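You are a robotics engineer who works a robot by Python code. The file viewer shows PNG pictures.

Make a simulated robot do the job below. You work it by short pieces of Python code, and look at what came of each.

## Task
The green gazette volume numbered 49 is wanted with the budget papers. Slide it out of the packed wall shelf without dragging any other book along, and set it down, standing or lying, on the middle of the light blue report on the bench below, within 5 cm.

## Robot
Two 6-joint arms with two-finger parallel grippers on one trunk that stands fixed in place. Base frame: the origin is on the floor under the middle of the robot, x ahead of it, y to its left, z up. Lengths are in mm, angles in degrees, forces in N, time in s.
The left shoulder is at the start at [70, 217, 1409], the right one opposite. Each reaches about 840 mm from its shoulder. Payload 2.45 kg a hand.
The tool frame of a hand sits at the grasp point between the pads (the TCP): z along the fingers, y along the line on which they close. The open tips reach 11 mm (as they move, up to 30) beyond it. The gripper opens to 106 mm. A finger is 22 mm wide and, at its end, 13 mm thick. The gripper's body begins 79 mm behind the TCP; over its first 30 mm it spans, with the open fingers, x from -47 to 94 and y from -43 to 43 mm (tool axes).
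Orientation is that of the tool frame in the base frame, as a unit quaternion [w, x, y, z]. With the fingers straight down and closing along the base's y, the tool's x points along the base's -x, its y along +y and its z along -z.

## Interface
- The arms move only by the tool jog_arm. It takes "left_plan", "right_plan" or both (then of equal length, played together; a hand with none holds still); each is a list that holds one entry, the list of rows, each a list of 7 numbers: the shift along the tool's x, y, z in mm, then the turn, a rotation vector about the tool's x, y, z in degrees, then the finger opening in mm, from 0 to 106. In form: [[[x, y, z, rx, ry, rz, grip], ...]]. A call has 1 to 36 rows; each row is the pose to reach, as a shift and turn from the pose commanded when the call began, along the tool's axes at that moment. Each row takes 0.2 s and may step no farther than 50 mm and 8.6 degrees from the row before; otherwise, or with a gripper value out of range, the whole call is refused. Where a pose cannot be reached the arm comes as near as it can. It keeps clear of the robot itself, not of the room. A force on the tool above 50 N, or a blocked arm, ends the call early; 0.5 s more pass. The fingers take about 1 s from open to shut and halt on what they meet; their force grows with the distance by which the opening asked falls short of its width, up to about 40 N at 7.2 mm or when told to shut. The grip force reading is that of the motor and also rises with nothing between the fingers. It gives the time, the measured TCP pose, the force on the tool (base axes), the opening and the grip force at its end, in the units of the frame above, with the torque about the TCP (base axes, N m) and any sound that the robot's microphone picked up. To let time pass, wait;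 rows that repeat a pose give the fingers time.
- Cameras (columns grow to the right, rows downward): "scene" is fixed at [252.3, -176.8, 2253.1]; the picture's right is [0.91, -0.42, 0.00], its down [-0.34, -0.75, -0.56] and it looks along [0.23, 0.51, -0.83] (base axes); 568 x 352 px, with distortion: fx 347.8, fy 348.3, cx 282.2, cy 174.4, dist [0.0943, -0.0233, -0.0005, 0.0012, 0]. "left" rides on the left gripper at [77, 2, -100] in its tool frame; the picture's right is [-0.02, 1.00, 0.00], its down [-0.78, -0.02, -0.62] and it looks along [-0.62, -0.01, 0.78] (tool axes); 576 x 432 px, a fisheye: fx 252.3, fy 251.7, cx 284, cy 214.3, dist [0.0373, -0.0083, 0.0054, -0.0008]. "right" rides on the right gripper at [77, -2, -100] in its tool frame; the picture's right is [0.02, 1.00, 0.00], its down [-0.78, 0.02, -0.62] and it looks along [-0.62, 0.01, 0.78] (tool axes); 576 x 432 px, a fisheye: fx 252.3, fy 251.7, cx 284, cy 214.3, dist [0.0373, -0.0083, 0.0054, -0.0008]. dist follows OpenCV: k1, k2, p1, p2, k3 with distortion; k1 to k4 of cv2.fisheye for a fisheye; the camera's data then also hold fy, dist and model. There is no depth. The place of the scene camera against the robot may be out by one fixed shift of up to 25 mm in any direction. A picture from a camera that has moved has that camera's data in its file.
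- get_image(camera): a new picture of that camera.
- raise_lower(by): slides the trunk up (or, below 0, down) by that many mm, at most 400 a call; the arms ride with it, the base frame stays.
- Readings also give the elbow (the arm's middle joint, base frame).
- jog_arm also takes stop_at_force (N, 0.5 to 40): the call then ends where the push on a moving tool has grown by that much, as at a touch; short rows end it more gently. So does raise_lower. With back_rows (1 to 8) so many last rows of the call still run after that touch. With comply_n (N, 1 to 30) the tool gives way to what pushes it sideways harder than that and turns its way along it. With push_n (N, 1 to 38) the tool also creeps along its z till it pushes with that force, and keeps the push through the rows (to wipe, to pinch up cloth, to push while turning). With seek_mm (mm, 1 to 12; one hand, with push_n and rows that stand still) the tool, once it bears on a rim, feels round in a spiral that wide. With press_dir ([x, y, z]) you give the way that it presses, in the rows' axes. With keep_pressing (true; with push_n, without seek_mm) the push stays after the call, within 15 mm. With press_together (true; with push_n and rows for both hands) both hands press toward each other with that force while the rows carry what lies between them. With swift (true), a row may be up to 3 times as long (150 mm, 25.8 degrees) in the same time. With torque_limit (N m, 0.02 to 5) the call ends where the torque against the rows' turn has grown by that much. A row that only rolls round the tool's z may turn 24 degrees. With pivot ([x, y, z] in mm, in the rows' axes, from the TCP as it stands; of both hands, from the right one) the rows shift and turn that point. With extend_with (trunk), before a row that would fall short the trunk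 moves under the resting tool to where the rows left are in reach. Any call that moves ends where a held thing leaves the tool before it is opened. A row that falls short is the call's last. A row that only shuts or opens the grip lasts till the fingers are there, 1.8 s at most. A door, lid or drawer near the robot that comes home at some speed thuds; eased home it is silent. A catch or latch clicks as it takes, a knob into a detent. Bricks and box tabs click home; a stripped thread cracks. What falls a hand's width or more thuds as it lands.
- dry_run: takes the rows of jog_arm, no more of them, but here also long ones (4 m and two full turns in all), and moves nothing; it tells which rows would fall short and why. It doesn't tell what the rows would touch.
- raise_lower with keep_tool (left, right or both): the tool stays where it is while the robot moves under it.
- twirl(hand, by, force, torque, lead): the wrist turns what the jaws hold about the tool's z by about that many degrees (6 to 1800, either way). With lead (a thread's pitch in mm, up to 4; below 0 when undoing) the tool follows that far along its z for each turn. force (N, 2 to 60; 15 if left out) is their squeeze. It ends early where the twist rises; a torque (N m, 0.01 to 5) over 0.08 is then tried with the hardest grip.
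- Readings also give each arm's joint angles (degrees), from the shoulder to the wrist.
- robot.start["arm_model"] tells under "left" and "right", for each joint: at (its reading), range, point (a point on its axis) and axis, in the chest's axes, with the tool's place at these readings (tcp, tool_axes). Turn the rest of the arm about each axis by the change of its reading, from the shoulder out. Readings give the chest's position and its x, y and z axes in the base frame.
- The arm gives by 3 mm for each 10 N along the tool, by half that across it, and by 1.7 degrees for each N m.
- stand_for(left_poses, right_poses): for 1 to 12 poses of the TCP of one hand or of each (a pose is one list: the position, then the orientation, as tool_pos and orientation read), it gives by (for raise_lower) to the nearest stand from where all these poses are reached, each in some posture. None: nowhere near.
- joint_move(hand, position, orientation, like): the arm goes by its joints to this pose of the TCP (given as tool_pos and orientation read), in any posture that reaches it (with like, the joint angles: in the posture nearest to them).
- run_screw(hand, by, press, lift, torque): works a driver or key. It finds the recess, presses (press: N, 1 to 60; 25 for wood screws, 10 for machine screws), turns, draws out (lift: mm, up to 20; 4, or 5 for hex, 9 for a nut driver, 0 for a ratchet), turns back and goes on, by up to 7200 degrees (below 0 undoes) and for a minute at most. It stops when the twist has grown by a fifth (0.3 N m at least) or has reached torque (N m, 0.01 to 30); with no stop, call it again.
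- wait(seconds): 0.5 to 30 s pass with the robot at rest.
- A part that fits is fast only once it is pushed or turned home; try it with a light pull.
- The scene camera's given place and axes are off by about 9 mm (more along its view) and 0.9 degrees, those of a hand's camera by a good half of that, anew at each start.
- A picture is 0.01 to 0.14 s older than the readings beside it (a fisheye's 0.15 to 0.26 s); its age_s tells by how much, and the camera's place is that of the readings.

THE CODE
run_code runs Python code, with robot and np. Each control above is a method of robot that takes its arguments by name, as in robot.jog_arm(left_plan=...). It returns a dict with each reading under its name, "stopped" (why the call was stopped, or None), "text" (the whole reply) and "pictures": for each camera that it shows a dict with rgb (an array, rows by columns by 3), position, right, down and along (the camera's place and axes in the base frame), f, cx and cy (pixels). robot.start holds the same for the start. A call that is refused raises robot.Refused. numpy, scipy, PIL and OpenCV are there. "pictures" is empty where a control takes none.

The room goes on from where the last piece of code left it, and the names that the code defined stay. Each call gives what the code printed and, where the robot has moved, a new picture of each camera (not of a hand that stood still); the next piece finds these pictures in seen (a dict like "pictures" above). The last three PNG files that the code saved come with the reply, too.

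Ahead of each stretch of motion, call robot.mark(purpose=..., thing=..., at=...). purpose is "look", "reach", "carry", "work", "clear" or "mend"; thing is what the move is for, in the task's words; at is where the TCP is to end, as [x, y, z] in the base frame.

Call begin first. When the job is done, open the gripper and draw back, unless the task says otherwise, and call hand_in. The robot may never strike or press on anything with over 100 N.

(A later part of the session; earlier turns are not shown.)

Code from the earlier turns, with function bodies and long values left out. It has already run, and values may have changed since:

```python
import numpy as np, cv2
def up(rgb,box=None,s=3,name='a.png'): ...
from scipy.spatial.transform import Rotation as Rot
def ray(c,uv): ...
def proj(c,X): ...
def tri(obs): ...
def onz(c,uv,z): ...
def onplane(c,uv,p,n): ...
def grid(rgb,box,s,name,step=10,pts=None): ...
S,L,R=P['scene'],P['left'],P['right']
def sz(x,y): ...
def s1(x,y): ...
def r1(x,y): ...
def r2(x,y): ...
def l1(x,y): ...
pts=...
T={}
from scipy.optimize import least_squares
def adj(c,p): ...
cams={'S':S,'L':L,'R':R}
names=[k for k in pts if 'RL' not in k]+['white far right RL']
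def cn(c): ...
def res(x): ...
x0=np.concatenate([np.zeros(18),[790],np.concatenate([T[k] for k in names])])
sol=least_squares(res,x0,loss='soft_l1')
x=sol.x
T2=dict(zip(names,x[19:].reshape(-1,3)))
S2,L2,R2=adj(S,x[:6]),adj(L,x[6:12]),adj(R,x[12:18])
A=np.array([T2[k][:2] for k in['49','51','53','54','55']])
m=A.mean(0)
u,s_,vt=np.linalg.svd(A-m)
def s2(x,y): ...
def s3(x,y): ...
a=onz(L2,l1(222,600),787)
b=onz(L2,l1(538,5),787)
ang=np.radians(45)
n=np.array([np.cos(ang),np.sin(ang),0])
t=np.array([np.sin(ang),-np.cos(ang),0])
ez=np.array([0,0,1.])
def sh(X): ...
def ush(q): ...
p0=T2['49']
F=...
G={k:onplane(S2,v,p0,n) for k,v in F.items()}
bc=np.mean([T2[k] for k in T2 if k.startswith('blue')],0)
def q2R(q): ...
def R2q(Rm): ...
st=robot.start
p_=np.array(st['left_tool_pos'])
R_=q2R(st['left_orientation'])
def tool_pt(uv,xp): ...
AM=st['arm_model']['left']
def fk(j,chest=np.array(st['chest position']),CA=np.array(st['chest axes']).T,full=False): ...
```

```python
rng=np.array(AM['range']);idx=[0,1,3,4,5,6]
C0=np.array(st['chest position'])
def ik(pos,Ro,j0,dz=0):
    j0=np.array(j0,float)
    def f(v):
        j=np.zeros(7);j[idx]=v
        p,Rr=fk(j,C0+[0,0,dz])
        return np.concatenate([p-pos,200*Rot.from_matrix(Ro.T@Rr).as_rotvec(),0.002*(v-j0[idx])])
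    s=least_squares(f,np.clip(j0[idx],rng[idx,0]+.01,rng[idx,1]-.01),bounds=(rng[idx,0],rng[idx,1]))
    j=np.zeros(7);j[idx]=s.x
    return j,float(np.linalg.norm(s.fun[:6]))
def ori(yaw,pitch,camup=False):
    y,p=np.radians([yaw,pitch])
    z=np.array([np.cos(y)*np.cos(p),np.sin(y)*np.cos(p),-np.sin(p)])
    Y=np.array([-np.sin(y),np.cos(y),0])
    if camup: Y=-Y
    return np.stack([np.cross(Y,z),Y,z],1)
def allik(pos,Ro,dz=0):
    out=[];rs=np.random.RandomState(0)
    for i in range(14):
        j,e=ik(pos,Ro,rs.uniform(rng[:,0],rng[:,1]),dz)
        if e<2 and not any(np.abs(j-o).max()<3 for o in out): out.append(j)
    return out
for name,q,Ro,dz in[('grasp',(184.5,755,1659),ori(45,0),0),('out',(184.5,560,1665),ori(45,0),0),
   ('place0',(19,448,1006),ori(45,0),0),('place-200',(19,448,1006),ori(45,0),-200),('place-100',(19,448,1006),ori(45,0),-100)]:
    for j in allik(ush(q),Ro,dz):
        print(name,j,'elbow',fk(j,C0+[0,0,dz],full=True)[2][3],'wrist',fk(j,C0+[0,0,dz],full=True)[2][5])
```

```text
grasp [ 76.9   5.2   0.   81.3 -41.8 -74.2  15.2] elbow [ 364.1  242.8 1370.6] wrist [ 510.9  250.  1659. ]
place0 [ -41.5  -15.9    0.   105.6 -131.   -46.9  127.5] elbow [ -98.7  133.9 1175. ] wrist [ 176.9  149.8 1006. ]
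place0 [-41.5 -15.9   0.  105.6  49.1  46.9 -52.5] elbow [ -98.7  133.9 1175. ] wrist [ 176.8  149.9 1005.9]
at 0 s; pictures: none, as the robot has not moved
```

```python
from scipy.spatial.transform import Slerp
def rows_from(p0,R0,poses,grips):
    rows=[]
    for (p,Rm),g in zip(poses,grips):
        rows.append([*map(float,R0.T@(p-p0)),*map(float,np.degrees(Rot.from_matrix(R0.T@Rm).as_rotvec())),float(g)])
    return rows
def steps(p0,R0,poses):
    pp=[(p0,R0)]+list(poses)
    return max(np.linalg.norm(a[0]-b[0]) for a,b in zip(pp,pp[1:])),max(np.degrees(Rot.from_matrix(a[1].T@b[1]).magnitude()) for a,b in zip(pp,pp[1:]))
def ease(u,a=0.25):
    u=np.clip(u,0,1);v=1/(1-a)
    return np.where(u<a,v*u*u/(2*a),np.where(u>1-a,1-v*(1-u)**2/(2*a),v*(u-a/2)))
def handpts(g):
    h=g/2+20
    return np.array([[sx*13,sy*h,z] for sx in(-1,1) for sy in(-1,1) for z in(28,-45)]+[[x,sy*45,z] for x in(-47,94) for sy in(-1,1) for z in(-79,-130)]+[[sx*50,sy*50,-217] for sx in(-1,1) for sy in(-1,1)])
pS=np.array(st['left_tool_pos']);RS=q2R(st['left_orientation'])
pP=ush((184.5,655,1659));RP=ori(45,0)
N=18;sl=Slerp([0,1],Rot.from_matrix([RS,RP]))
wS=pS-217*RS[:,2];wP=pP-217*RP[:,2]
poses=[];grips=[];j=np.array(st['left_joint angles'])
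for i in range(1,N+1):
    u=float(ease(i/N));Rm=sl(u).as_matrix()
    uw=1-(1-u)**1.35
    w=wS+(wP-wS)*uw;p=w+217*Rm[:,2];g=106+(62-106)*min(1,u*1.5)
    poses.append((p,Rm));grips.append(g)
    j,e=ik(p,Rm,j)
    print(i,sh(p),'maxn %.0f'%((p+handpts(g)@Rm.T)@n).max(),j,'%.1f'%e)
print(steps(pS,RS,poses))
rows1=rows_from(pS,RS,poses,grips)
print(robot.dry_run(left_plan=[rows1])['text'])
```

```text
1 [ 301.9  607.5 1442.8] maxn 675 [ 111.2   -0.1    0.     4.9   -0.3 -115.     0.2] 1.4
2 [ 301.2  609.9 1443.1] maxn 671 [ 112.8   -0.2    0.     2.    -1.2 -112.4    0.8] 2.2
3 [ 299.8  614.1 1444.3] maxn 674 [ 113.1   -0.4    0.     2.    -2.8 -110.6    1.9] 9.2
4 [ 297.4  620.2 1447.6] maxn 679 [ 113.5   -0.6    0.     2.    -5.1 -108.3    3.5] 18.7
5 [ 293.5  628.  1454.2] maxn 686 [ 114.2   -0.9    0.     2.    -8.1 -105.5    5.6] 29.9
6 [ 288.5  635.9 1463.8] maxn 692 [ 115.1   -1.3    0.     2.   -11.5 -102.7    8. ] 40.9
7 [ 282.2  643.3 1476.1] maxn 697 [ 116.    -1.6    0.     2.   -15.1 -100.2   10.7] 51.5
8 [ 274.8  650.  1491. ] maxn 701 [117.1  -2.1   0.    2.  -18.9 -97.9  13.6] 61.6
9 [ 266.2  655.6 1508.1] maxn 704 [118.2  -2.6   0.    2.  -23.1 -95.9  16.8] 71.3
10 [ 256.4  659.9 1527.2] maxn 706 [119.4  -3.2   0.    2.  -27.7 -94.   20.3] 80.5
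11 [ 245.4  662.7 1548. ] maxn 706 [120.6  -3.8   0.    2.  -32.6 -92.4  24.1] 89.3
12 [ 233.5  663.8 1570.2] maxn 704 [121.8  -4.6   0.    2.  -38.  -91.   28.4] 97.5
13 [ 220.8  663.2 1593.3] maxn 701 [122.8  -5.4   0.    2.  -43.8 -89.8  33. ] 105.0
14 [ 207.8  661.1 1616.4] maxn 695 [123.6  -6.2   0.    2.  -49.9 -88.9  38. ] 111.5
15 [ 197.3  658.5 1635.1] maxn 690 [124.1  -6.9   0.    2.  -55.1 -88.2  42.3] 115.9
16 [ 189.9  656.4 1648.4] maxn 686 [124.4  -7.3   0.    2.  -59.  -87.7  45.5] 118.5
17 [ 185.8  655.2 1656.4] maxn 684 [124.4  -7.5   0.    2.  -61.4 -87.3  47.6] 119.6
18 [ 184.5  655.  1659. ] maxn 683 [124.4  -7.6   0.    2.  -62.3 -87.2  48.3] 119.9
(np.float64(26.567682276461156), np.float64(7.283125537544599))
left hand would fall short: row 3, 4, 5, 6, 7, 8, 9, 10, 11, 12, 13, 14, 15, 16, 17, 18 (row 3: joint 3, 5 at its end (1 is at the shoulder); short by 6.0 mm and 6.0 degrees; another posture of the arm reaches the last pose; with extend_with the robot looks for a place from which the rows are in reach)
at 0 s; pictures: scene
```

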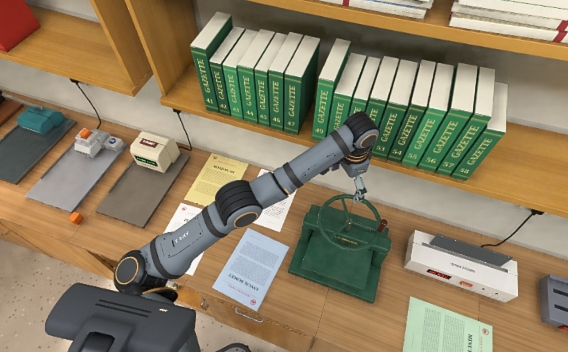

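```python
j0=np.array(st['left_joint angles'])
for npre in(655,640,620):
    pP=ush((184.5,npre,1659))
    jP,e=ik(pP,RP,[70,0,0,90,-45,-80,15]);print(npre,jP,e)
    out=[]
    for u in np.linspace(0,1,15):
        j=j0+(jP-j0)*u;p,Rm,P_=fk(j,full=True)
        H=p+handpts(106)@Rm.T
        out.append((*sh(p),(H@n).max(),H[np.argmax(H@n),2]))
    print(np.array(out))
```

```text
655 [ 71.9  -7.5   0.   98.7 -52.7 -82.5   5.9] 2.2500530197258908e-05
[[ 297.6  602.7 1446.2  672.6 1663.4]
 [ 307.8  623.9 1455.1  686.6 1433.2]
 [ 316.1  643.  1466.4  706.8 1450.5]
 [ 322.4  659.7 1479.9  723.8 1469.6]
 [ 326.2  673.9 1495.3  737.4 1490.3]
 [ 327.3  685.3 1512.1  747.5 1512.1]
 [ 325.4  693.7 1530.2  754.  1534.5]
 [ 320.3  699.2 1548.9  756.9 1556.9]
 [ 311.8  701.6 1567.8  756.2 1578.9]
 [ 299.7  701.  1586.5  752.  1599.9]
 [ 283.9  697.4 1604.4  744.4 1619.4]
 [ 264.4  690.9 1621.1  733.6 1636.8]
 [ 241.3  681.6 1636.1  719.6 1651.7]
 [ 214.6  669.6 1648.9  702.7 1663.5]
 [ 184.5  655.  1659.   683.  1672. ]]
640 [ 71.4 -10.2   0.  100.7 -55.1 -83.    4.3] 2.9407351122250007e-05
[[ 297.6  602.7 1446.2  672.6 1663.4]
 [ 308.8  623.  1455.6  686.  1434. ]
 [ 318.2  641.1 1467.4  705.3 1452.1]
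 [ 325.5  656.7 1481.5  721.2 1472.2]
 [ 330.3  669.4 1497.5  733.5 1493.7]
 [ 332.3  679.3 1515.   742.1 1516.3]
 [ 331.2  686.2 1533.6  747.1 1539.4]
 [ 326.6  690.1 1552.8  748.4 1562.4]
 [ 318.3  691.  1572.   746.1 1584.7]
 [ 306.1  689.  1590.8  740.5 1605.7]
 [ 289.8  684.2 1608.5  731.7 1624.8]
 [ 269.4  676.8 1624.8  719.8 1641.5]
 [ 244.9  666.8 1638.9  705.1 1655.3]
 [ 216.5  654.5 1650.5  687.8 1665.6]
 [ 184.5  640.  1659.   668.  1672. ]]
620 [ 70.8 -14.    0.  103.3 -58.6 -83.3   2.3] 4.007635315933202e-05
[[ 297.6  602.7 1446.2  672.6 1663.4]
 [ 310.3  621.9 1456.1  685.2 1435. ]
 [ 321.3  638.5 1468.8  703.3 1454.3]
 [ 330.2  652.3 1483.7  717.5 1475.6]
 [ 336.6  663.1 1500.6  727.9 1498.4]
 [ 339.9  670.8 1518.9  734.4 1522.2]
 [ 339.9  675.4 1538.3  737.1 1546.3]
 [ 336.   677.1 1558.2  736.2 1570. ]
 [ 327.9  675.9 1577.8  731.8 1592.8]
 [ 315.4  672.  1596.8  724.2 1613.8]
 [ 298.3  665.7 1614.4  713.7 1632.5]
 [ 276.5  657.2 1629.9  700.6 1648.2]
 [ 250.1  646.6 1642.9  685.2 1660.4]
 [ 219.3  634.2 1652.8  667.6 1668.5]
 [ 184.5  620.  1659.   648.  1672. ]]
at 0 s; pictures: none, as the robot has not moved
```

```python
from scipy.optimize import minimize
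pP=ush((184.5,655,1659));jP,e=ik(pP,RP,[70,0,0,90,-45,-80,15])
def jpath(v,u):
    c1=np.zeros(7);c2=np.zeros(7);c1[idx]=v[:6];c2[idx]=v[6:]
    return (1-u)**3*j0+3*u*(1-u)**2*c1+3*u*u*(1-u)*c2+u**3*jP
U=np.linspace(0,1,13)
def cost(v):
    J=[jpath(v,u) for u in U];F_=[fk(j) for j in J]
    r=[]
    for a,b in zip(F_,F_[1:]):
        r+=list(b[0]-a[0])+list(200*Rot.from_matrix(a[1].T@b[1]).as_rotvec())
    for a,b in zip(J,J[1:]): r+=list(1.5*(b-a))
    for u,(p,Rm) in zip(U,F_):
        g=106+(62-106)*min(1,u*2)
        r.append(8*max(0,((p+handpts(g)@Rm.T)@n).max()-683))
    return np.array(r)
v0=np.concatenate([(j0+(jP-j0)/3)[idx],(j0+2*(jP-j0)/3)[idx]])
lo=np.tile(rng[idx,0],2);hi=np.tile(rng[idx,1],2)
s=least_squares(cost,np.clip(v0,lo+.01,hi-.01),bounds=(lo,hi));vv=s.x;print(vv)
p0m,R0m=fk(j0)
def mk(N):
    poses=[];grips=[]
    for i in range(1,N+1):
        u=float(ease(i/N,0.2));j=jpath(vv,u);p,Rm=fk(j)
        p=p+(pS-p0m)*(1-u);Rm=Rot.from_rotvec((1-u)*Rot.from_matrix(RS@R0m.T).as_rotvec()).as_matrix()@Rm
        g=106+(62-106)*min(1,u*2);poses.append((p,Rm));grips.append(g)
        print(i,sh(p),'maxn %.0f'%((p+handpts(g)@Rm.T)@n).max(),j)
    return poses,grips
poses,grips=mk(18);print(steps(pS,RS,poses))
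rows1=rows_from(pS,RS,poses,grips)
print(robot.dry_run(left_plan=[rows1])['text'])
```

```text
[ 106.2   -7.    31.7  -19.2 -115.    16.4   85.3  -13.6   81.7  -53.5
 -115.    -0.8]
1 [ 303.3  607.9 1445.4] maxn 675 [ 112.7   -0.2    0.     3.3   -0.6 -115.     0.5]
2 [ 306.6  611.4 1453.5] maxn 671 [ 112.1   -0.8    0.     5.9   -2.3 -115.     1.8]
3 [ 311.6  616.8 1467.1] maxn 675 [ 110.9   -1.8    0.    10.5   -5.3 -115.     3.6]
4 [ 317.2  623.5 1486. ] maxn 680 [ 108.9   -3.1    0.    17.1   -9.7 -114.9    5.4]
5 [ 321.   629.2 1506.1] maxn 683 [ 106.6   -4.5    0.    24.4  -14.5 -114.6    6.6]
6 [ 322.3  633.6 1525.7] maxn 685 [ 104.    -5.7    0.    32.   -19.4 -114.2    7.2]
7 [ 320.3  636.8 1544.3] maxn 686 [ 101.1   -6.9    0.    39.7  -24.4 -113.5    7.3]
8 [ 315.   639.  1561.6] maxn 686 [  98.1   -7.9    0.    47.5  -29.2 -112.4    7.1]
9 [ 306.   640.7 1577.1] maxn 685 [  94.9   -8.7    0.    55.2  -33.9 -110.9    6.6]
10 [ 293.6  642.2 1590.8] maxn 685 [  91.7   -9.3    0.    62.7  -38.2 -109.     5.9]
11 [ 278.1  643.9 1602.7] maxn 684 [  88.4   -9.7    0.    69.9  -42.2 -106.5    5.3]
12 [ 260.2  645.8 1613.2] maxn 684 [  85.    -9.9    0.    76.8  -45.7 -103.5    4.7]
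13 [ 240.9  648.  1623. ] maxn 684 [ 81.7  -9.8   0.   83.1 -48.6 -99.7   4.3]
14 [ 221.3  650.4 1632.9] maxn 684 [ 78.5  -9.5   0.   88.8 -50.8 -95.3   4.3]
15 [ 203.7  652.6 1643.1] maxn 683 [ 75.6  -8.8   0.   93.6 -52.2 -90.3   4.6]
16 [ 192.3  654.1 1651.5] maxn 683 [ 73.5  -8.2   0.   96.6 -52.7 -86.2   5.2]
17 [ 186.3  654.8 1657.1] maxn 683 [ 72.3  -7.7   0.   98.2 -52.7 -83.5   5.7]
18 [ 184.5  655.  1659. ] maxn 683 [ 71.9  -7.5   0.   98.7 -52.7 -82.5   5.9]
(np.float64(22.06104001759706), np.float64(7.2153190537569385))
every row is in reach
at 0 s; pictures: scene
```

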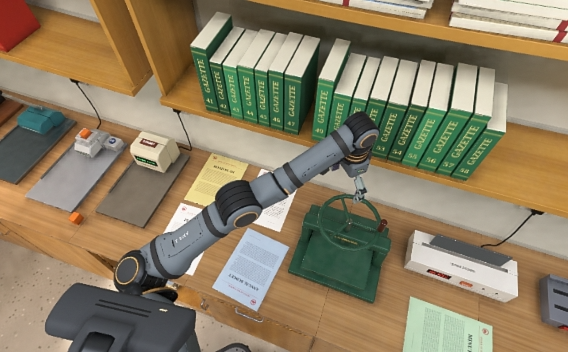

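```python
robot.mark(purpose="reach",thing="green gazette volume 49",at=[float(v) for v in pP])
r=robot.jog_arm(left_plan=[rows1]);print(r['text'])
print(sh(np.array(r['left_tool_pos'])))
```

```text
clock: 5.0
left_tool_pos: [589.5, 334.0, 1659.5]
left_orientation: [0.654, -0.269, 0.653, 0.27]
left_wrist_force: [-1.0, -1.1, -0.8]
left_torque: [0.0, 0.01, 0.01]
left_opening: 62.5
left_gripper_force: 0.1
left_joint angles: [71.6, -7.5, 0.0, 100.8, -52.4, -83.4, 4.5]
left_elbow: [361.4, 179.2, 1343.9]
right_tool_pos: [306.4, -303.4, 1445.3]
right_orientation: [-0.001, 0.0, 1.0, 0.0]
right_wrist_force: [-0.6, -0.6, -0.9]
right_torque: [0.03, 0.0, 0.01]
right_opening: 106.0
right_gripper_force: 0.0
right_joint angles: [25.4, 146.3, 0.0, 121.4, 149.9, -88.5, 16.8]
right_elbow: [-9.5, -382.2, 1646.9]
left joints allow a turn about the tool's z of: [170.0, -160.0]
trunk travel left (down, up): [-881.0, 59.0]
chest position: [3.8, -0.6, 1409.1]
chest axes: [[1.0, 0.0, -0.0024], [0.0, 1.0, 0.0006], [0.0024, -0.0006, 1.0]]
[ 180.7  653.  1659.5]
at 5 s; pictures: scene, left
```

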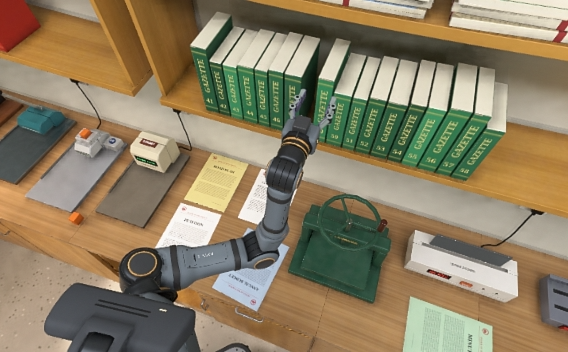

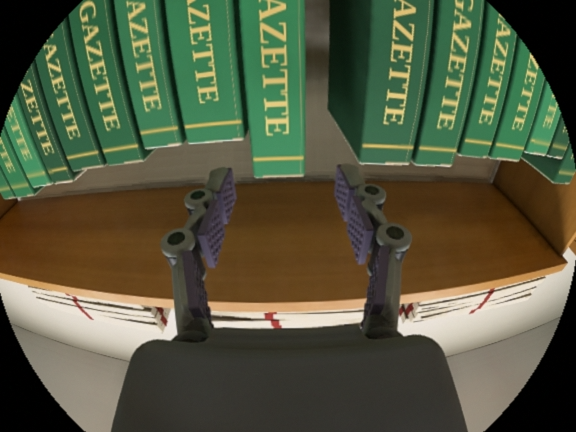

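```python
La=seen['left'];Sa=seen['scene'];rA=r
print({a:b for a,b in La.items() if a!='rgb'})
grid(La['rgb'],(170,100,430,280),5,'l2.png')
grid(Sa['rgb'],(270,60,370,160),10,'s3.png',5)
```

```text
{'position': array([ 516.6,  264.4, 1582. ]), 'right': array([-0.7,  0.7,  0. ]), 'down': array([-0.4, -0.5,  0.8]), 'along': array([0.6, 0.5, 0.6]), 'f': 252.3, 'cx': 284.0, 'cy': 214.3, 'fy': 251.7, 'dist': array([ 0., -0.,  0., -0.]), 'model': 'fisheye', 'age_s': 0.199}
at 5 s; pictures: l2.png, s3.png
```

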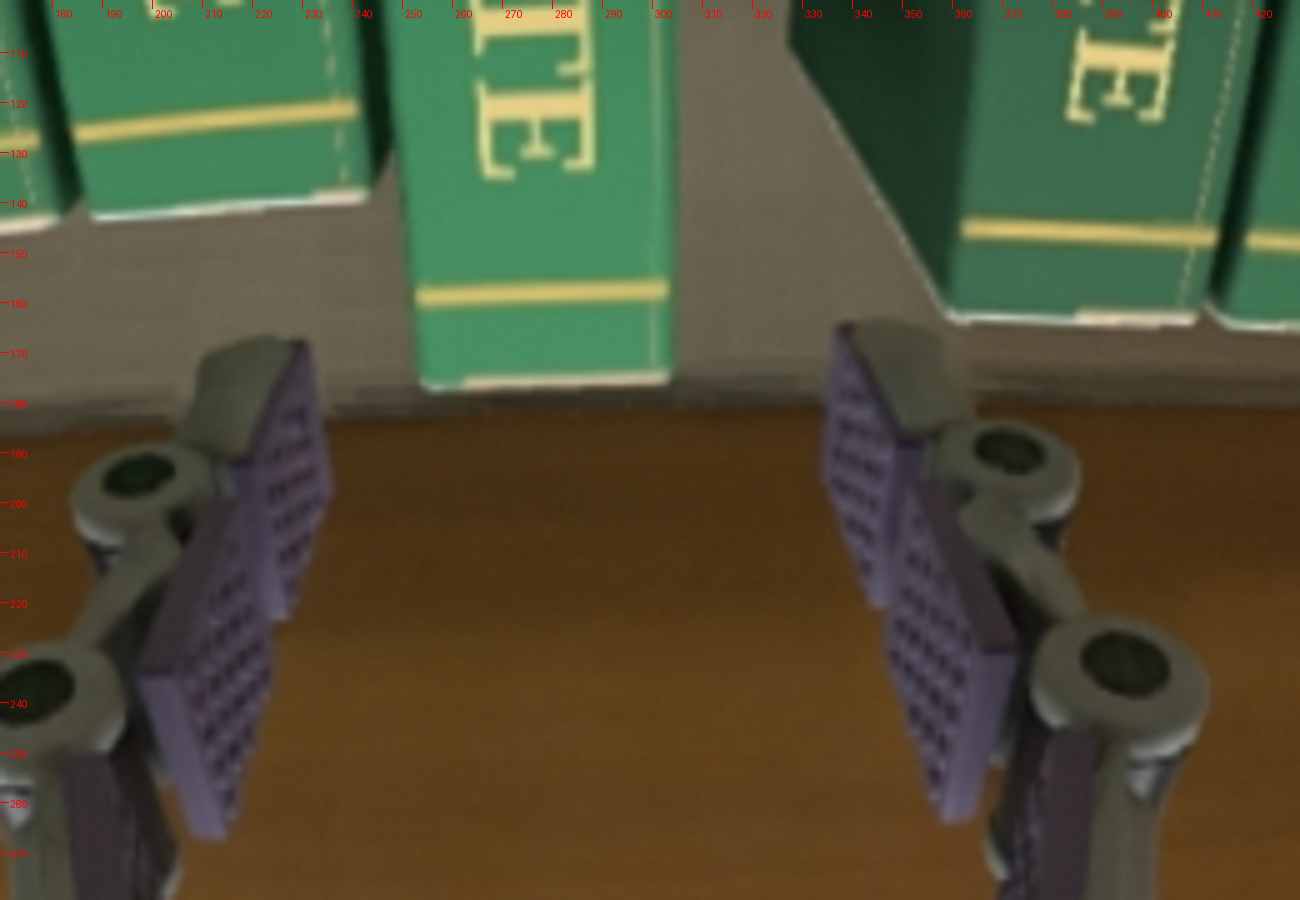

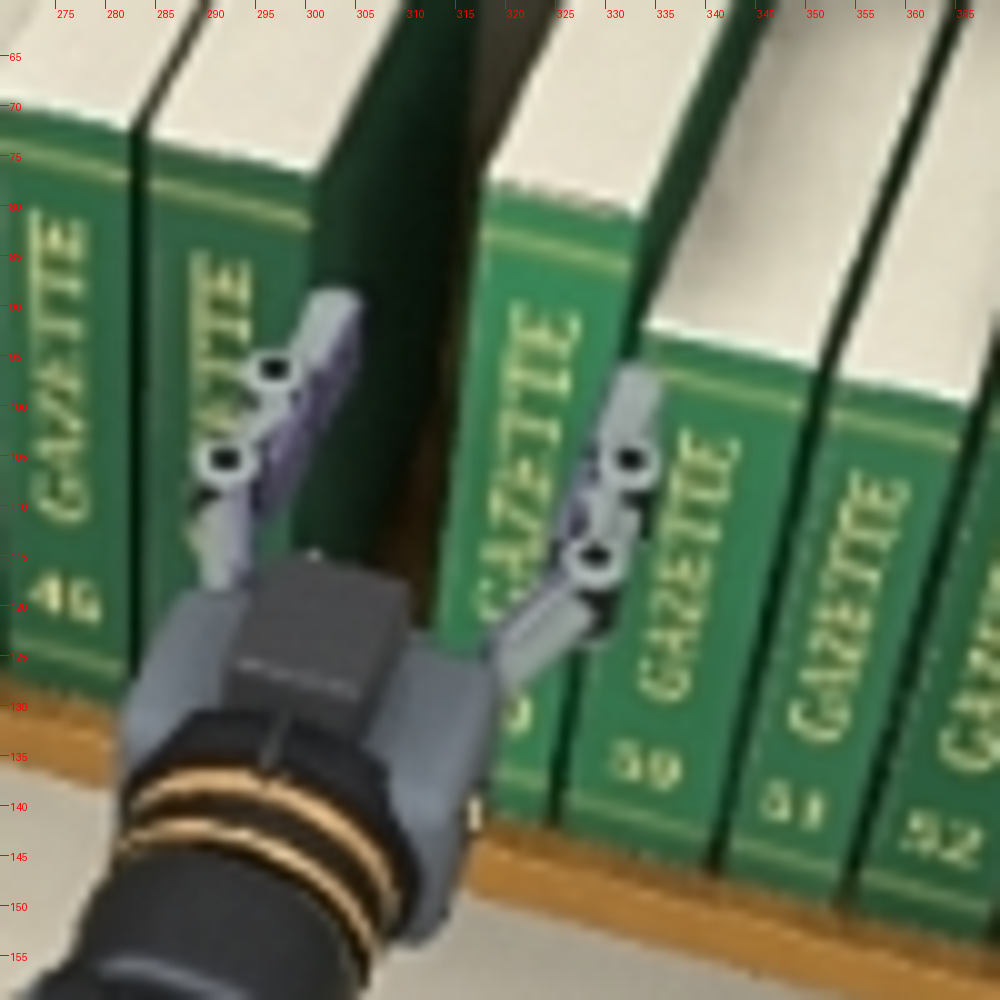

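```python
def l2(x,y): return (170+x/5-.5,100+y/5-.5)
def s4(x,y): return (270+x/10-.5,60+y/10-.5)
pA=np.array(rA['left_tool_pos']);RA=q2R(rA['left_orientation'])
def adjT(c,p,Rt):  # error given in the tool frame
    return adj(c,np.concatenate([Rt@p[:3],Rt@p[3:6]]))
obs={k:[(cn(c),uv) for c,uv in pts[k]] for k in names}
obs.update({'49 tl':[('S',s2(486,527)),('A',l2(672,383))],'49 tr':[('S',s2(641,566)),('A',l2(421,390))],
 '50 tl':[('S',s2(644,674)),('A',l2(369,200))],'50 tr':[('S',s2(818,716)),('A',l2(91,221))],
 '47 tr':[('S',s2(318,522)),('A',l2(947,320))],'47 tl':[('S',s2(148,487)),('A',l2(1199,324))],
 '47 back':[('S',s2(502,131)),('A',l2(789,48))]})
init=dict(T2);init.update(G);init['47 back']=ush((120,883,1663))
nm=list(obs)
def res2(x):
    cs={'S':adj(S,x[0:6]),'L':adjT(L,x[6:12],RS),'A':adjT(La,x[6:12],RA),'R':adj(R,x[12:18])}
    r=list(x[0:3]/13)+list(x[3:6]/0.6)+list(x[6:9]/3)+list(x[9:12]/0.35)+list(x[12:15]/3)+list(x[15:18]/0.35)
    hx,y1,z1,y2,z2,w1,v1,w2,v2=x[19:28]
    r+=[(hx-12.5)/1.0,(w1-y1-(105.9-62.5)/2)/.5,(w2-y2-(105.9-62.5)/2)/.5,(v1-v2-z1+z2)/.5]
    for c,uv,q,pp,RR in[('A',l2(1008,452),(hx,y1,z1),pA,RA),('A',l2(138,475),(hx,-y1,z1),pA,RA),('A',l2(1125,665),(hx,y2,z2),pA,RA),('A',l2(31,692),(hx,-y2,z2),pA,RA),
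        ('S',s4(274,369),(-hx,y1,z1),pA,RA),('S',s4(631,458),(-hx,-y1,z1),pA,RA),('S',s4(226,459),(-hx,y2,z2),pA,RA),('S',s4(595,556),(-hx,-y2,z2),pA,RA),
        ('L',l1(1057,522),(hx,w1,v1),pS,RS),('L',l1(369,541),(hx,-w1,v1),pS,RS),('L',l1(1142,643),(hx,w2,v2),pS,RS),('L',l1(293,663),(hx,-w2,v2),pS,RS)]:
        r+=list((proj(cs[c],pp+RR@np.array(q))[0]-uv)/0.4)
    X=x[28:].reshape(-1,3)
    for k,Xi in zip(nm,X):
        for c,uv in obs[k]: r+=list((proj(cs[c],Xi)[0]-uv)/0.6)
        if k.split()[0] in('blue','white','yellow'): r.append((Xi[2]-x[18])/2)
    return np.array(r)
x0=np.concatenate([x[:6],np.zeros(6),x[12:19],[12.5,44,2,44,-30,66,-13,66,-45],np.concatenate([init[k] for k in nm])])
sol=least_squares(res2,x0,loss='soft_l1');xx=sol.x
print(xx[:6],xx[6:12],xx[12:18],xx[18],xx[19:28],sol.cost)
T3=dict(zip(nm,xx[28:].reshape(-1,3)))
for k in nm: print(k,sh(T3[k]),RA.T@(T3[k]-pA))
S3=adj(S,xx[:6]);eL=xx[6:12]
print('49 back',sh(onz(S3,s2(664,130),T3['49 tl'][2])),sh(onz(S3,s2(808,160),T3['49 tr'][2])))
print('tool axes in shelf frame',np.round([sh(RA[:,i]) for i in range(3)],3).tolist())
La3=adjT(La,eL,RA)
for k,uv in{'tipR':l2(836,328),'tipL':l2(306,342),'pad2 endR':l2(980,655),'pad2 endL':l2(176,677)}.items():
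    X=onplane(La3,uv,pA+RA[:,0]*11,RA[:,0]);print(k,RA.T@(X-pA))
```

```text
[ 6.4 -0.8  2.4 -0.3 -0.1 -0.8] [ 0.5 -0.1 -7.6 -0.   0.5  0.7] [-0.4  0.9 -1.  -0.1 -0.2 -0. ] 793.6360503875234 [ 12.9  43.3  -7.5  43.8 -38.9  65.8 -19.7  66.7 -51.3] 25.30671854334402
blue near right [108.  332.6 793.5] [ 865.4   71.  -322.2]
blue near left [-101.8  357.7  793.7] [ 865.5  280.9 -297.8]
blue far left [-67.8 653.1 793.6] [866.1 247.8  -2.3]
blue far right [142.6 627.1 794.7] [864.8  37.4 -27.6]
white near right [ 77.4 681.7 793.4] [866.3 102.7  26.8]
white far left [-131.3  980.4  793.4] [867.  312.4 324.8]
yellow far right [-203.3  982.9  793.6] [866.8 384.3 327.1]
49 [ 187.   719.2 1491.7] [167.9  -6.3  65.9]
49 bl [ 167.1  721.8 1443.1] [216.6  13.6  68.3]
54 [ 408.5  719.6 1487.7] [ 171.8 -227.8   67. ]
55 [ 449.3  718.1 1489.4] [ 170.  -268.5   65.6]
53 [ 363.4  719.4 1487.2] [ 172.3 -182.7   66.6]
51 [ 274.7  723.2 1482.9] [176.6 -93.9  70.1]
wheel hub [ 354.2  684.6 1082.8] [ 576.6 -173.9   31.1]
handle top [ 458.6  683.6 1160.9] [ 498.4 -278.3   30.5]
white far right RL [ 77.8 979.7 793.4] [866.8 103.2 324.7]
49 tl [ 166.6  717.6 1679.3] [-19.7  14.2  64.6]
49 tr [ 206.1  717.2 1679. ] [-19.4 -25.2  64.3]
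50 tl [ 210.7  717.2 1646.6] [ 13.  -29.8  64.3]
50 tr [ 254.2  717.7 1646.6] [ 13.  -73.3  64.9]
47 tr [ 123.7  717.5 1668.5] [-8.8 57.1 64.3]
47 tl [  80.6  716.3 1667.8] [ -8.1 100.2  63. ]
47 back [ 124.1  881.3 1667.8] [ -7.8  57.2 228.2]
49 back [ 167.5  879.6 1679.3] [ 206.3  880.2 1679. ]
tool axes in shelf frame [[-0.001, 0.002, -1.0], [-1.0, 0.003, 0.001], [0.003, 1.0, 0.002]]
tipR [11.  30.5 22.6]
tipL [ 11.  -31.8  23.1]
pad2 endR [ 11.   32.5 -35. ]
pad2 endL [ 11.  -32.7 -35.2]
at 5 s; pictures: none, as the robot has not moved
```

```python
tgt=pA+RA@np.array([-5,-5.2,97])
robot.mark(purpose="reach",thing="green gazette volume 49",at=[float(v) for v in tgt])
rows=[]
N=8
for i in range(1,N+1):
    u=float(ease(i/N,0.3));w=min(1,u/0.2)
    rows.append([-5*w,-5.2*w,97*u,0,0,0,60])
print(np.array(rows))
r=robot.jog_arm(left_plan=[rows]);print(r['text'])
pB=np.array(r['left_tool_pos']);print(sh(pB),RA.T@(pB-pA))
if r['stopped'] is None and np.abs(RA.T@(pB-tgt)).max()<2.5 and np.linalg.norm(r['left_wrist_force'])<4:
    r=robot.jog_arm(left_plan=[[[0,0,0,0,0,0,25]]]);print(r['text'])
```

```text
[[-0.9 -1.   3.6  0.   0.   0.  60. ]
 [-3.7 -3.9 14.4  0.   0.   0.  60. ]
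 [-5.  -5.2 31.2  0.   0.   0.  60. ]
 [-5.  -5.2 48.5  0.   0.   0.  60. ]
 [-5.  -5.2 65.8  0.   0.   0.  60. ]
 [-5.  -5.2 82.6  0.   0.   0.  60. ]
 [-5.  -5.2 93.4  0.   0.   0.  60. ]
 [-5.  -5.2 97.   0.   0.   0.  60. ]]
clock: 7.2
left_tool_pos: [661.5, 397.9, 1664.2]
left_orientation: [0.654, -0.269, 0.653, 0.27]
left_wrist_force: [0.4, -0.2, -0.3]
left_torque: [0.01, 0.03, 0.0]
left_opening: 59.6
left_gripper_force: 0.0
left_joint angles: [77.3, 4.7, 0.0, 82.8, -41.9, -75.4, 14.0]
left_elbow: [365.9, 239.5, 1373.0]
right_tool_pos: [306.4, -303.1, 1445.4]
right_orientation: [-0.001, 0.0, 1.0, 0.001]
right_wrist_force: [0.0, -0.1, 0.1]
right_torque: [0.02, 0.0, -0.01]
right_opening: 106.0
right_gripper_force: 0.1
right_joint angles: [25.5, 146.3, 0.0, 121.4, 149.9, -88.5, 16.8]
right_elbow: [-11.9, -380.5, 1644.9]
left joints allow a turn about the tool's z of: [180.0, -150.0]
trunk travel left (down, up): [-881.0, 59.0]
chest position: [4.0, -0.4, 1409.1]
chest axes: [[1.0, 0.0, -0.0025], [0.0, 1.0, 0.0004], [0.0025, -0.0004, 1.0]]
[ 186.4  749.1 1664.2] [-4.5 -5.4 96.1]
clock: 8.2
left_tool_pos: [662.0, 398.0, 1664.1]
left_orientation: [0.653, -0.269, 0.654, 0.271]
left_wrist_force: [-0.6, -1.0, 0.3]
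left_mean force: [0.63, -0.24, 0.2]
left_torque: [0.05, 0.02, -0.02]
left_opening: 40.8
left_gripper_force: 40.1
left_joint angles: [77.3, 4.7, 0.0, 82.7, -41.8, -75.4, 13.8]
left_elbow: [365.9, 239.5, 1373.0]
right_tool_pos: [306.6, -303.3, 1445.3]
right_orientation: [-0.001, 0.0, 1.0, 0.0]
right_wrist_force: [-0.6, -0.4, 0.0]
right_mean force: [-0.15, -0.28, 0.02]
right_torque: [-0.02, -0.01, 0.02]
right_opening: 106.0
right_gripper_force: 0.0
right_joint angles: [25.5, 146.3, 0.0, 121.4, 149.9, -88.6, 16.8]
right_elbow: [-11.9, -380.5, 1644.9]
left joints allow a turn about the tool's z of: [180.0, -150.0]
trunk travel left (down, up): [-881.0, 59.0]
chest position: [4.3, -0.5, 1409.1]
chest axes: [[1.0, 0.0, -0.0027], [0.0001, 1.0, 0.0005], [0.0027, -0.0005, 1.0]]
at 8 s; pictures: scene, left
```

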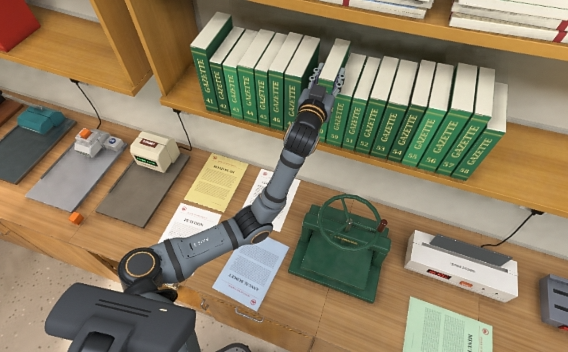

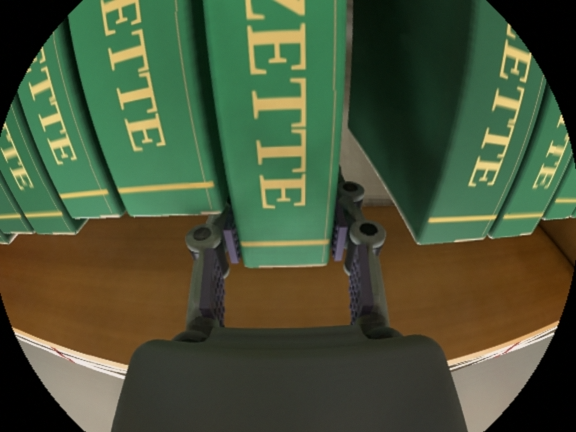

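```python
rG=r;Lg=seen['left'];Sg=seen['scene']
pG=np.array(r['left_tool_pos']);RG=q2R(r['left_orientation'])
N=10;poses=[]
for i in range(1,N+1):
    u=float(ease(i/N,0.3));w=min(1,i/3)
    poses.append((pG+ez*6*w-n*115*u-t*5*min(1,u*3),RG))
rows=rows_from(pG,RG,poses,[25]*N);print(np.array(rows))
d=robot.dry_run(left_plan=[rows])['text'];print(d)
if 'every row' in d:
    robot.mark(purpose="work",thing="slide gazette volume 49 out of the shelf",at=[float(v) for v in poses[-1][0]])
    r=robot.jog_arm(left_plan=[rows]);print(r['text']);print(sh(np.array(r['left_tool_pos'])))
```

```text
[[  -2.     0.4   -2.7    0.     0.     0.    25. ]
 [  -4.     1.4  -11.     0.     0.     0.    25. ]
 [  -6.     3.2  -24.6    0.     0.     0.    25. ]
 [  -6.     4.9  -41.1    0.     0.     0.    25. ]
 [  -6.     4.9  -57.5    0.     0.     0.    25. ]
 [  -6.     4.9  -73.9    0.     0.     0.    25. ]
 [  -6.     4.9  -90.4    0.     0.     0.    25. ]
 [  -6.     4.8 -104.1    0.     0.     0.    25. ]
 [  -6.     4.8 -112.3    0.     0.     0.    25. ]
 [  -6.     4.8 -115.     0.     0.     0.    25. ]]
every row is in reach
clock: 10.8
left_tool_pos: [577.6, 322.5, 1669.8]
left_orientation: [0.648, -0.271, 0.658, 0.269]
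left_wrist_force: [0.3, 0.4, -9.2]
left_torque: [-0.31, 0.33, 0.0]
left_opening: 40.8
left_gripper_force: 39.9
left_joint angles: [73.8, -10.4, 0.0, 101.2, -55.0, -85.6, 2.2]
left_elbow: [362.2, 163.0, 1353.0]
right_tool_pos: [308.1, -301.4, 1446.1]
right_orientation: [-0.002, 0.0, 1.0, 0.0]
right_wrist_force: [0.4, 0.6, 0.8]
right_torque: [0.01, -0.01, 0.03]
right_opening: 106.0
right_gripper_force: 0.0
right_joint angles: [25.6, 146.3, 0.0, 121.4, 149.9, -88.6, 16.8]
right_elbow: [-11.9, -380.5, 1644.9]
left joints allow a turn about the tool's z of: [170.0, -170.0]
trunk travel left (down, up): [-881.0, 59.0]
chest position: [5.7, -0.1, 1409.5]
chest axes: [[1.0, 0.0, -0.0037], [0.0, 1.0, -0.0001], [0.0037, 0.0001, 1.0]]
[ 180.4  636.5 1669.8]
at 11 s; pictures: scene, left
```

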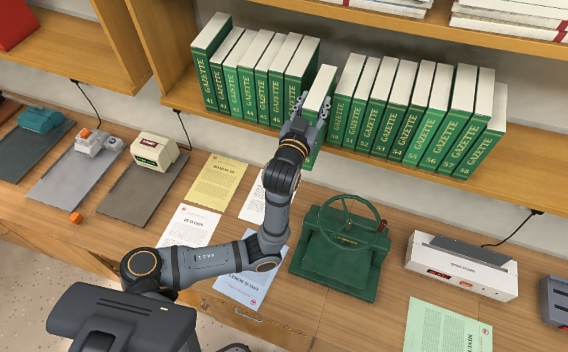

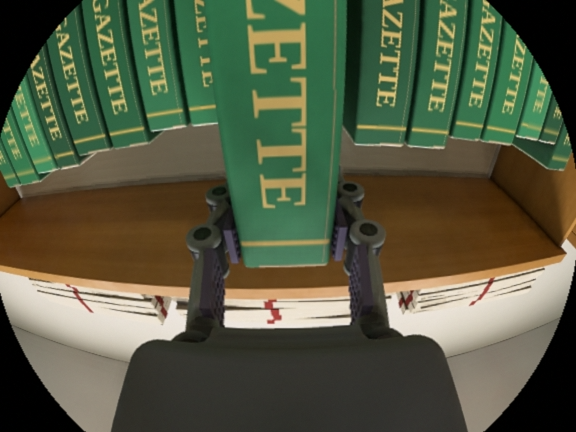

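```python
rO=r;Lo=seen['left'];So=seen['scene']
pO=np.array(r['left_tool_pos']);RO=q2R(r['left_orientation']);jO=np.array(r['left_joint angles'])
L3=adjT(L,eL,RS);R3=adj(R,xx[12:18])
for k,o in{'base near left':[(S3,s1(593,652)),(L3,l1(733,47)),(R3,r1(432,718))],'base far left':[(S3,s1(710,324)),(L3,l1(934,260))],'bar left near':[(S3,s1(668,408)),(L3,l1(846,150))],'bar left far':[(S3,s1(685,366)),(L3,l1(893,198))]}.items():
    X,e=tri(o);print(k,sh(X),e)
print('shelf edge top',sh(onz(S3,s2(0,1068),1443)),sh(onz(S3,s2(440,1185),1443)))
bc=np.mean([T3[k] for k in T3 if k.startswith('blue')],0);print('blue centre',bc,sh(bc))
a=S['rgb'][0:200,180:520];b=So['rgb'][0:200,180:520]
df=np.clip(np.abs(a.astype(int)-b.astype(int))*3,0,255).astype(np.uint8)
up(np.concatenate([b,df],0),None,3.5,'d.png')
df=np.clip(np.abs(Lg['rgb'].astype(int)-Lo['rgb'].astype(int))*3,0,255).astype(np.uint8)
up(df,(180,0,400,300),3,'d2.png')
```

```text
base near left [174.  521.6 805.6] [4.2, 2.4, 2.4]
base far left [177.6 850.7 821.9] [1.2, 1.2]
bar left near [ 191.   642.7 1052.1] [2.3, 2.3]
bar left far [185.  711.9 993.3] [0.6, 0.6]
shelf edge top [  38.3  706.4 1443. ] [ 178.2  708.3 1443. ]
blue centre [362.7 334.  793.9] [ 20.2 492.6 793.9]
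at 11 s; pictures: d.png, d2.png
```

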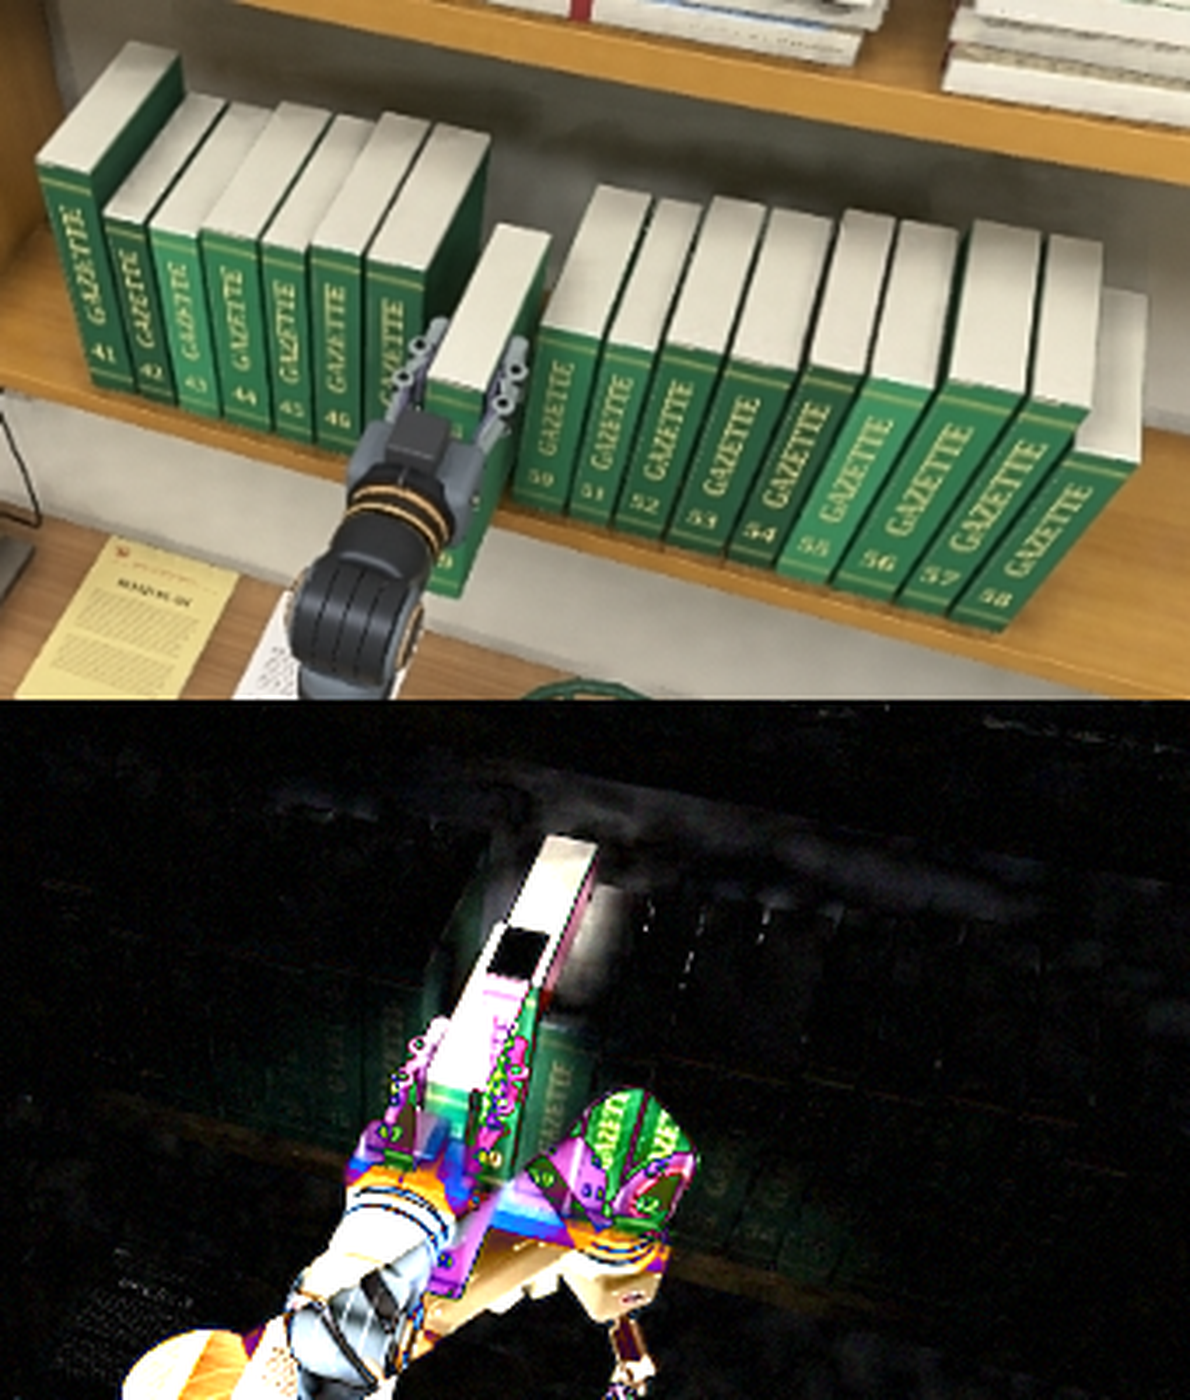

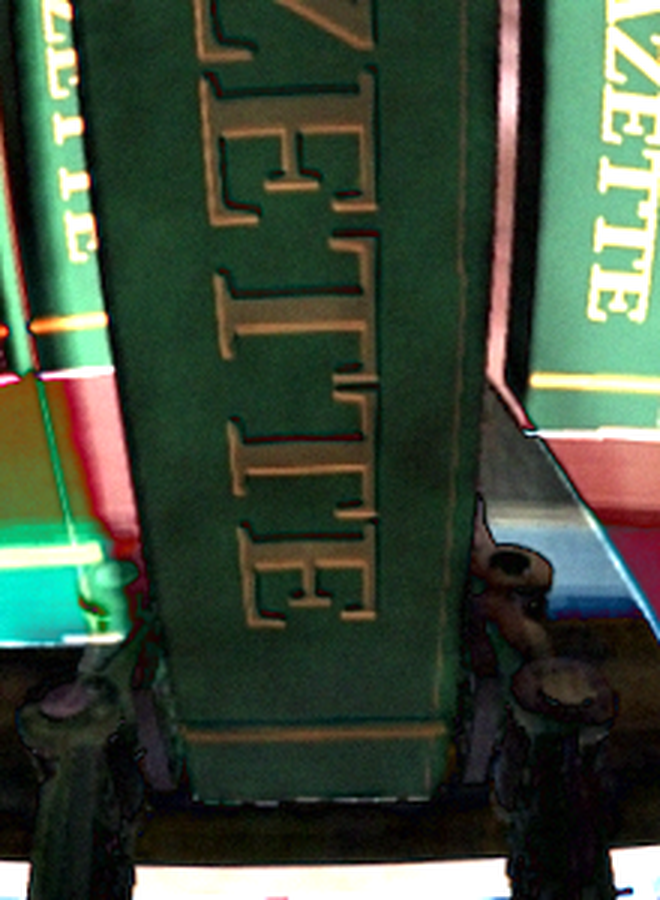

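```python
SH=np.array([72,217,1409.])
bk=np.array([[x_,y_,z_] for x_ in(-15,60,140,221) for y_ in(-20.5,20.5) for z_ in(-32,50,132)])
def boxd(Q,lo,hi):
    lo=np.array(lo);hi=np.array(hi);d=np.maximum(lo-Q,Q-hi)
    return np.linalg.norm(np.maximum(d,0),axis=1)+np.minimum(d.max(1),0)
def clear(p,Rm):
    X=p+bk@Rm.T;Q=np.stack([X@t,X@n,X[:,2]],1)
    shelf=boxd(Q,(-2000,705,1415),(2000,1000,1443)).min()
    books=min(boxd(Q,(210,717,1443),(900,900,1650)).min(),boxd(Q,(-300,717,1443),(124,900,1670)).min())
    front=boxd(Q,(-2000,705,1415),(2000,1000,1680)).min()
    rr=np.hypot(Q[:,0]-354,Q[:,1]-685)-125;zz=Q[:,2]-1105
    wheel=(np.hypot(np.maximum(rr,0),np.maximum(zz,0))+np.minimum(np.maximum(rr,zz),0)).min()
    press=min(wheel,boxd(Q,(175,630,780),(545,750,1060)).min(),boxd(Q,(170,510,780),(560,860,880)).min(),boxd(Q,(440,665,780),(480,705,1170)).min())
    return shelf,books,front,press
yawE=30.
RE=ori(yawE,0);zE=794+221+22
pE=np.array([bc[0],bc[1],zE])-49.5*RE[:,2]
pM=ush((176,575,1671));yM=45.
K=16
def unpack(v): return np.vstack([[*pM,yM],v.reshape(-1,4),[*pE,yawE]])
def cst(v):
    W=unpack(v);r=[]
    Rs=[ori(w[3],0) for w in W];Wr=np.array([w[:3]-217*Rm[:,2] for w,Rm in zip(W,Rs)]);Bk=np.array([w[:3]+50*Rm[:,2] for w,Rm in zip(W,Rs)])
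    for A_,pre in((Wr,-n*25),(Bk,-n*25)):
        D=np.diff(A_,axis=0);r+=list(0.6*D.ravel())
        D=np.vstack([pre,D,[0,0,-25]]);r+=list(1.5*np.diff(D,axis=0).ravel())
    for i in range(1,len(W)-1):
        s_,b_,f_,p_=clear(W[i,:3],Rs[i]);need=min(35,10+14*i)
        r+=[5*max(0,need-f_),5*max(0,70-p_)]
        rel=Wr[i]-SH;d=np.linalg.norm(rel);Lq=(d*d+299**2-324**2)/(2*299)
        r+=[5*max(0,285-d),5*max(0,-rel[1]-Lq*np.sin(np.radians(17)))]
    return np.array(r)
v0=np.array([[*(pM+(pE-pM)*u+np.array([60,0,0])*np.sin(np.pi*u)),yM+(yawE-yM)*u-30*np.sin(np.pi*u)] for u in np.linspace(0,1,K+1)[1:-1]]).ravel()
s=least_squares(cst,v0,max_nfev=60);W=unpack(s.x)
j=jO
for w in W:
    Rm=ori(w[3],0);j,e=ik(w[:3],Rm,j);print(w,sh(w[:3]),np.array(clear(w[:3],Rm)),j,'%.1f'%e)
```

```text
[ 531.   282.1 1671.    45. ] [ 176.  575. 1671.] [  7.   16.8  -2.  346.7] [ 71.7 -22.4   0.  107.7 -66.2 -83.9  -3.3] 0.0
[ 516.1  267.4 1662.4   31.5] [ 175.8  554.1 1662.4] [ 17.8  37.9  17.8 336.4] [ 70.  -21.1   0.  118.2 -50.9 -90.4 -11.8] 0.0
[ 505.5  265.2 1643.1   17.9] [ 169.9  545.  1643.1] [ 33.1  45.1  33.1 316.9] [  67.7   -7.9    0.   127.4  -25.8 -102.5   -9.3] 0.0
[ 499.1  277.6 1615.8    6.1] [ 156.6  549.2 1615.8] [ 45.   52.2  40.2 289.8] [  61.4   23.5    0.   133.4   15.  -103.5   15. ] 0.0
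[ 493.1  298.8 1581.7   -4. ] [ 137.4  560.  1581.7] [ 43.   55.   43.  255.7] [ 40.4  90.    0.  135.3  53.  -55.8  55.7] 8.6
[ 484.5  324.5 1541.   -11.8] [ 113.1  572.  1541. ] [ 45.7  55.5  43.5 215.1] [ 38.3  90.    0.  132.1  60.5 -54.8  48.5] 52.8
[ 471.2  350.9 1493.4  -16. ] [  85.   581.3 1493.4] [ 41.7  57.2  41.7 170. ] [ 35.5  90.    0.  130.3  64.9 -57.   43.6] 94.7
[ 454.9  375.7 1441.2  -17. ] [  56.   587.3 1441.2] [ 39.8  63.   37.6 127.7] [ 26.2  90.    0.  137.8  47.  -63.3  58.8] 131.8
[ 437.2  396.8 1386.5  -15.4] [  28.6  589.8 1386.5] [ 34.8  61.3  34.8 101.2] [-23.6  90.    0.  143.  -37.9 -72.2 112.6] 149.1
[ 419.6  411.8 1331.2  -11.5] [   5.5  587.9 1331.2] [ 73.9 104.4  73.9  69.5] [-47.4  90.    0.  125.6 -76.2 -77.5 144. ] 137.8
[ 402.9  416.6 1276.7   -6.4] [  -9.7  579.4 1276.7] [126.2 156.2 126.2  68.7] [-57.6  90.    0.  123.7 -78.9 -83.3 145.3] 113.0
[ 387.7  407.7 1226.    -0.7] [ -14.1  562.4 1226. ] [177.7 207.6 177.7  80.3] [-64.8  90.    0.  126.  -76.7 -86.3 141.8] 80.4
[ 372.2  389.6 1180.6    6.2] [ -12.3  538.7 1180.6] [225.2 255.2 225.2  88.6] [-66.   81.7   0.  130.1 -76.1 -80.2 134.6] 43.8
[ 356.4  366.9 1139.3   13.5] [  -7.4  511.5 1139.3] [270.  300.2 270.   97.4] [-66.   67.3   0.  132.7 -79.3 -69.5 127.6] 8.0
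[ 341.2  343.3 1101.5   20.5] [  -1.5  484.  1101.5] [312.5 342.8 312.5  98. ] [-58.   26.4   0.  129.3 -99.9 -42.6 121.7] 0.0
[ 328.1  322.5 1067.2   26.3] [   3.9  460.1 1067.2] [351.5 381.9 351.5 104.4] [ -54.4    4.1    0.   123.1 -121.   -35.3  129.1] 0.0
[ 319.8  309.3 1037.    30. ] [   7.4  444.8 1037. ] [384.7 415.1 384.7 108.6] [ -51.8   -4.7    0.   116.4 -132.6  -36.9  135.8] 0.0
at 11 s; pictures: none, as the robot has not moved
```

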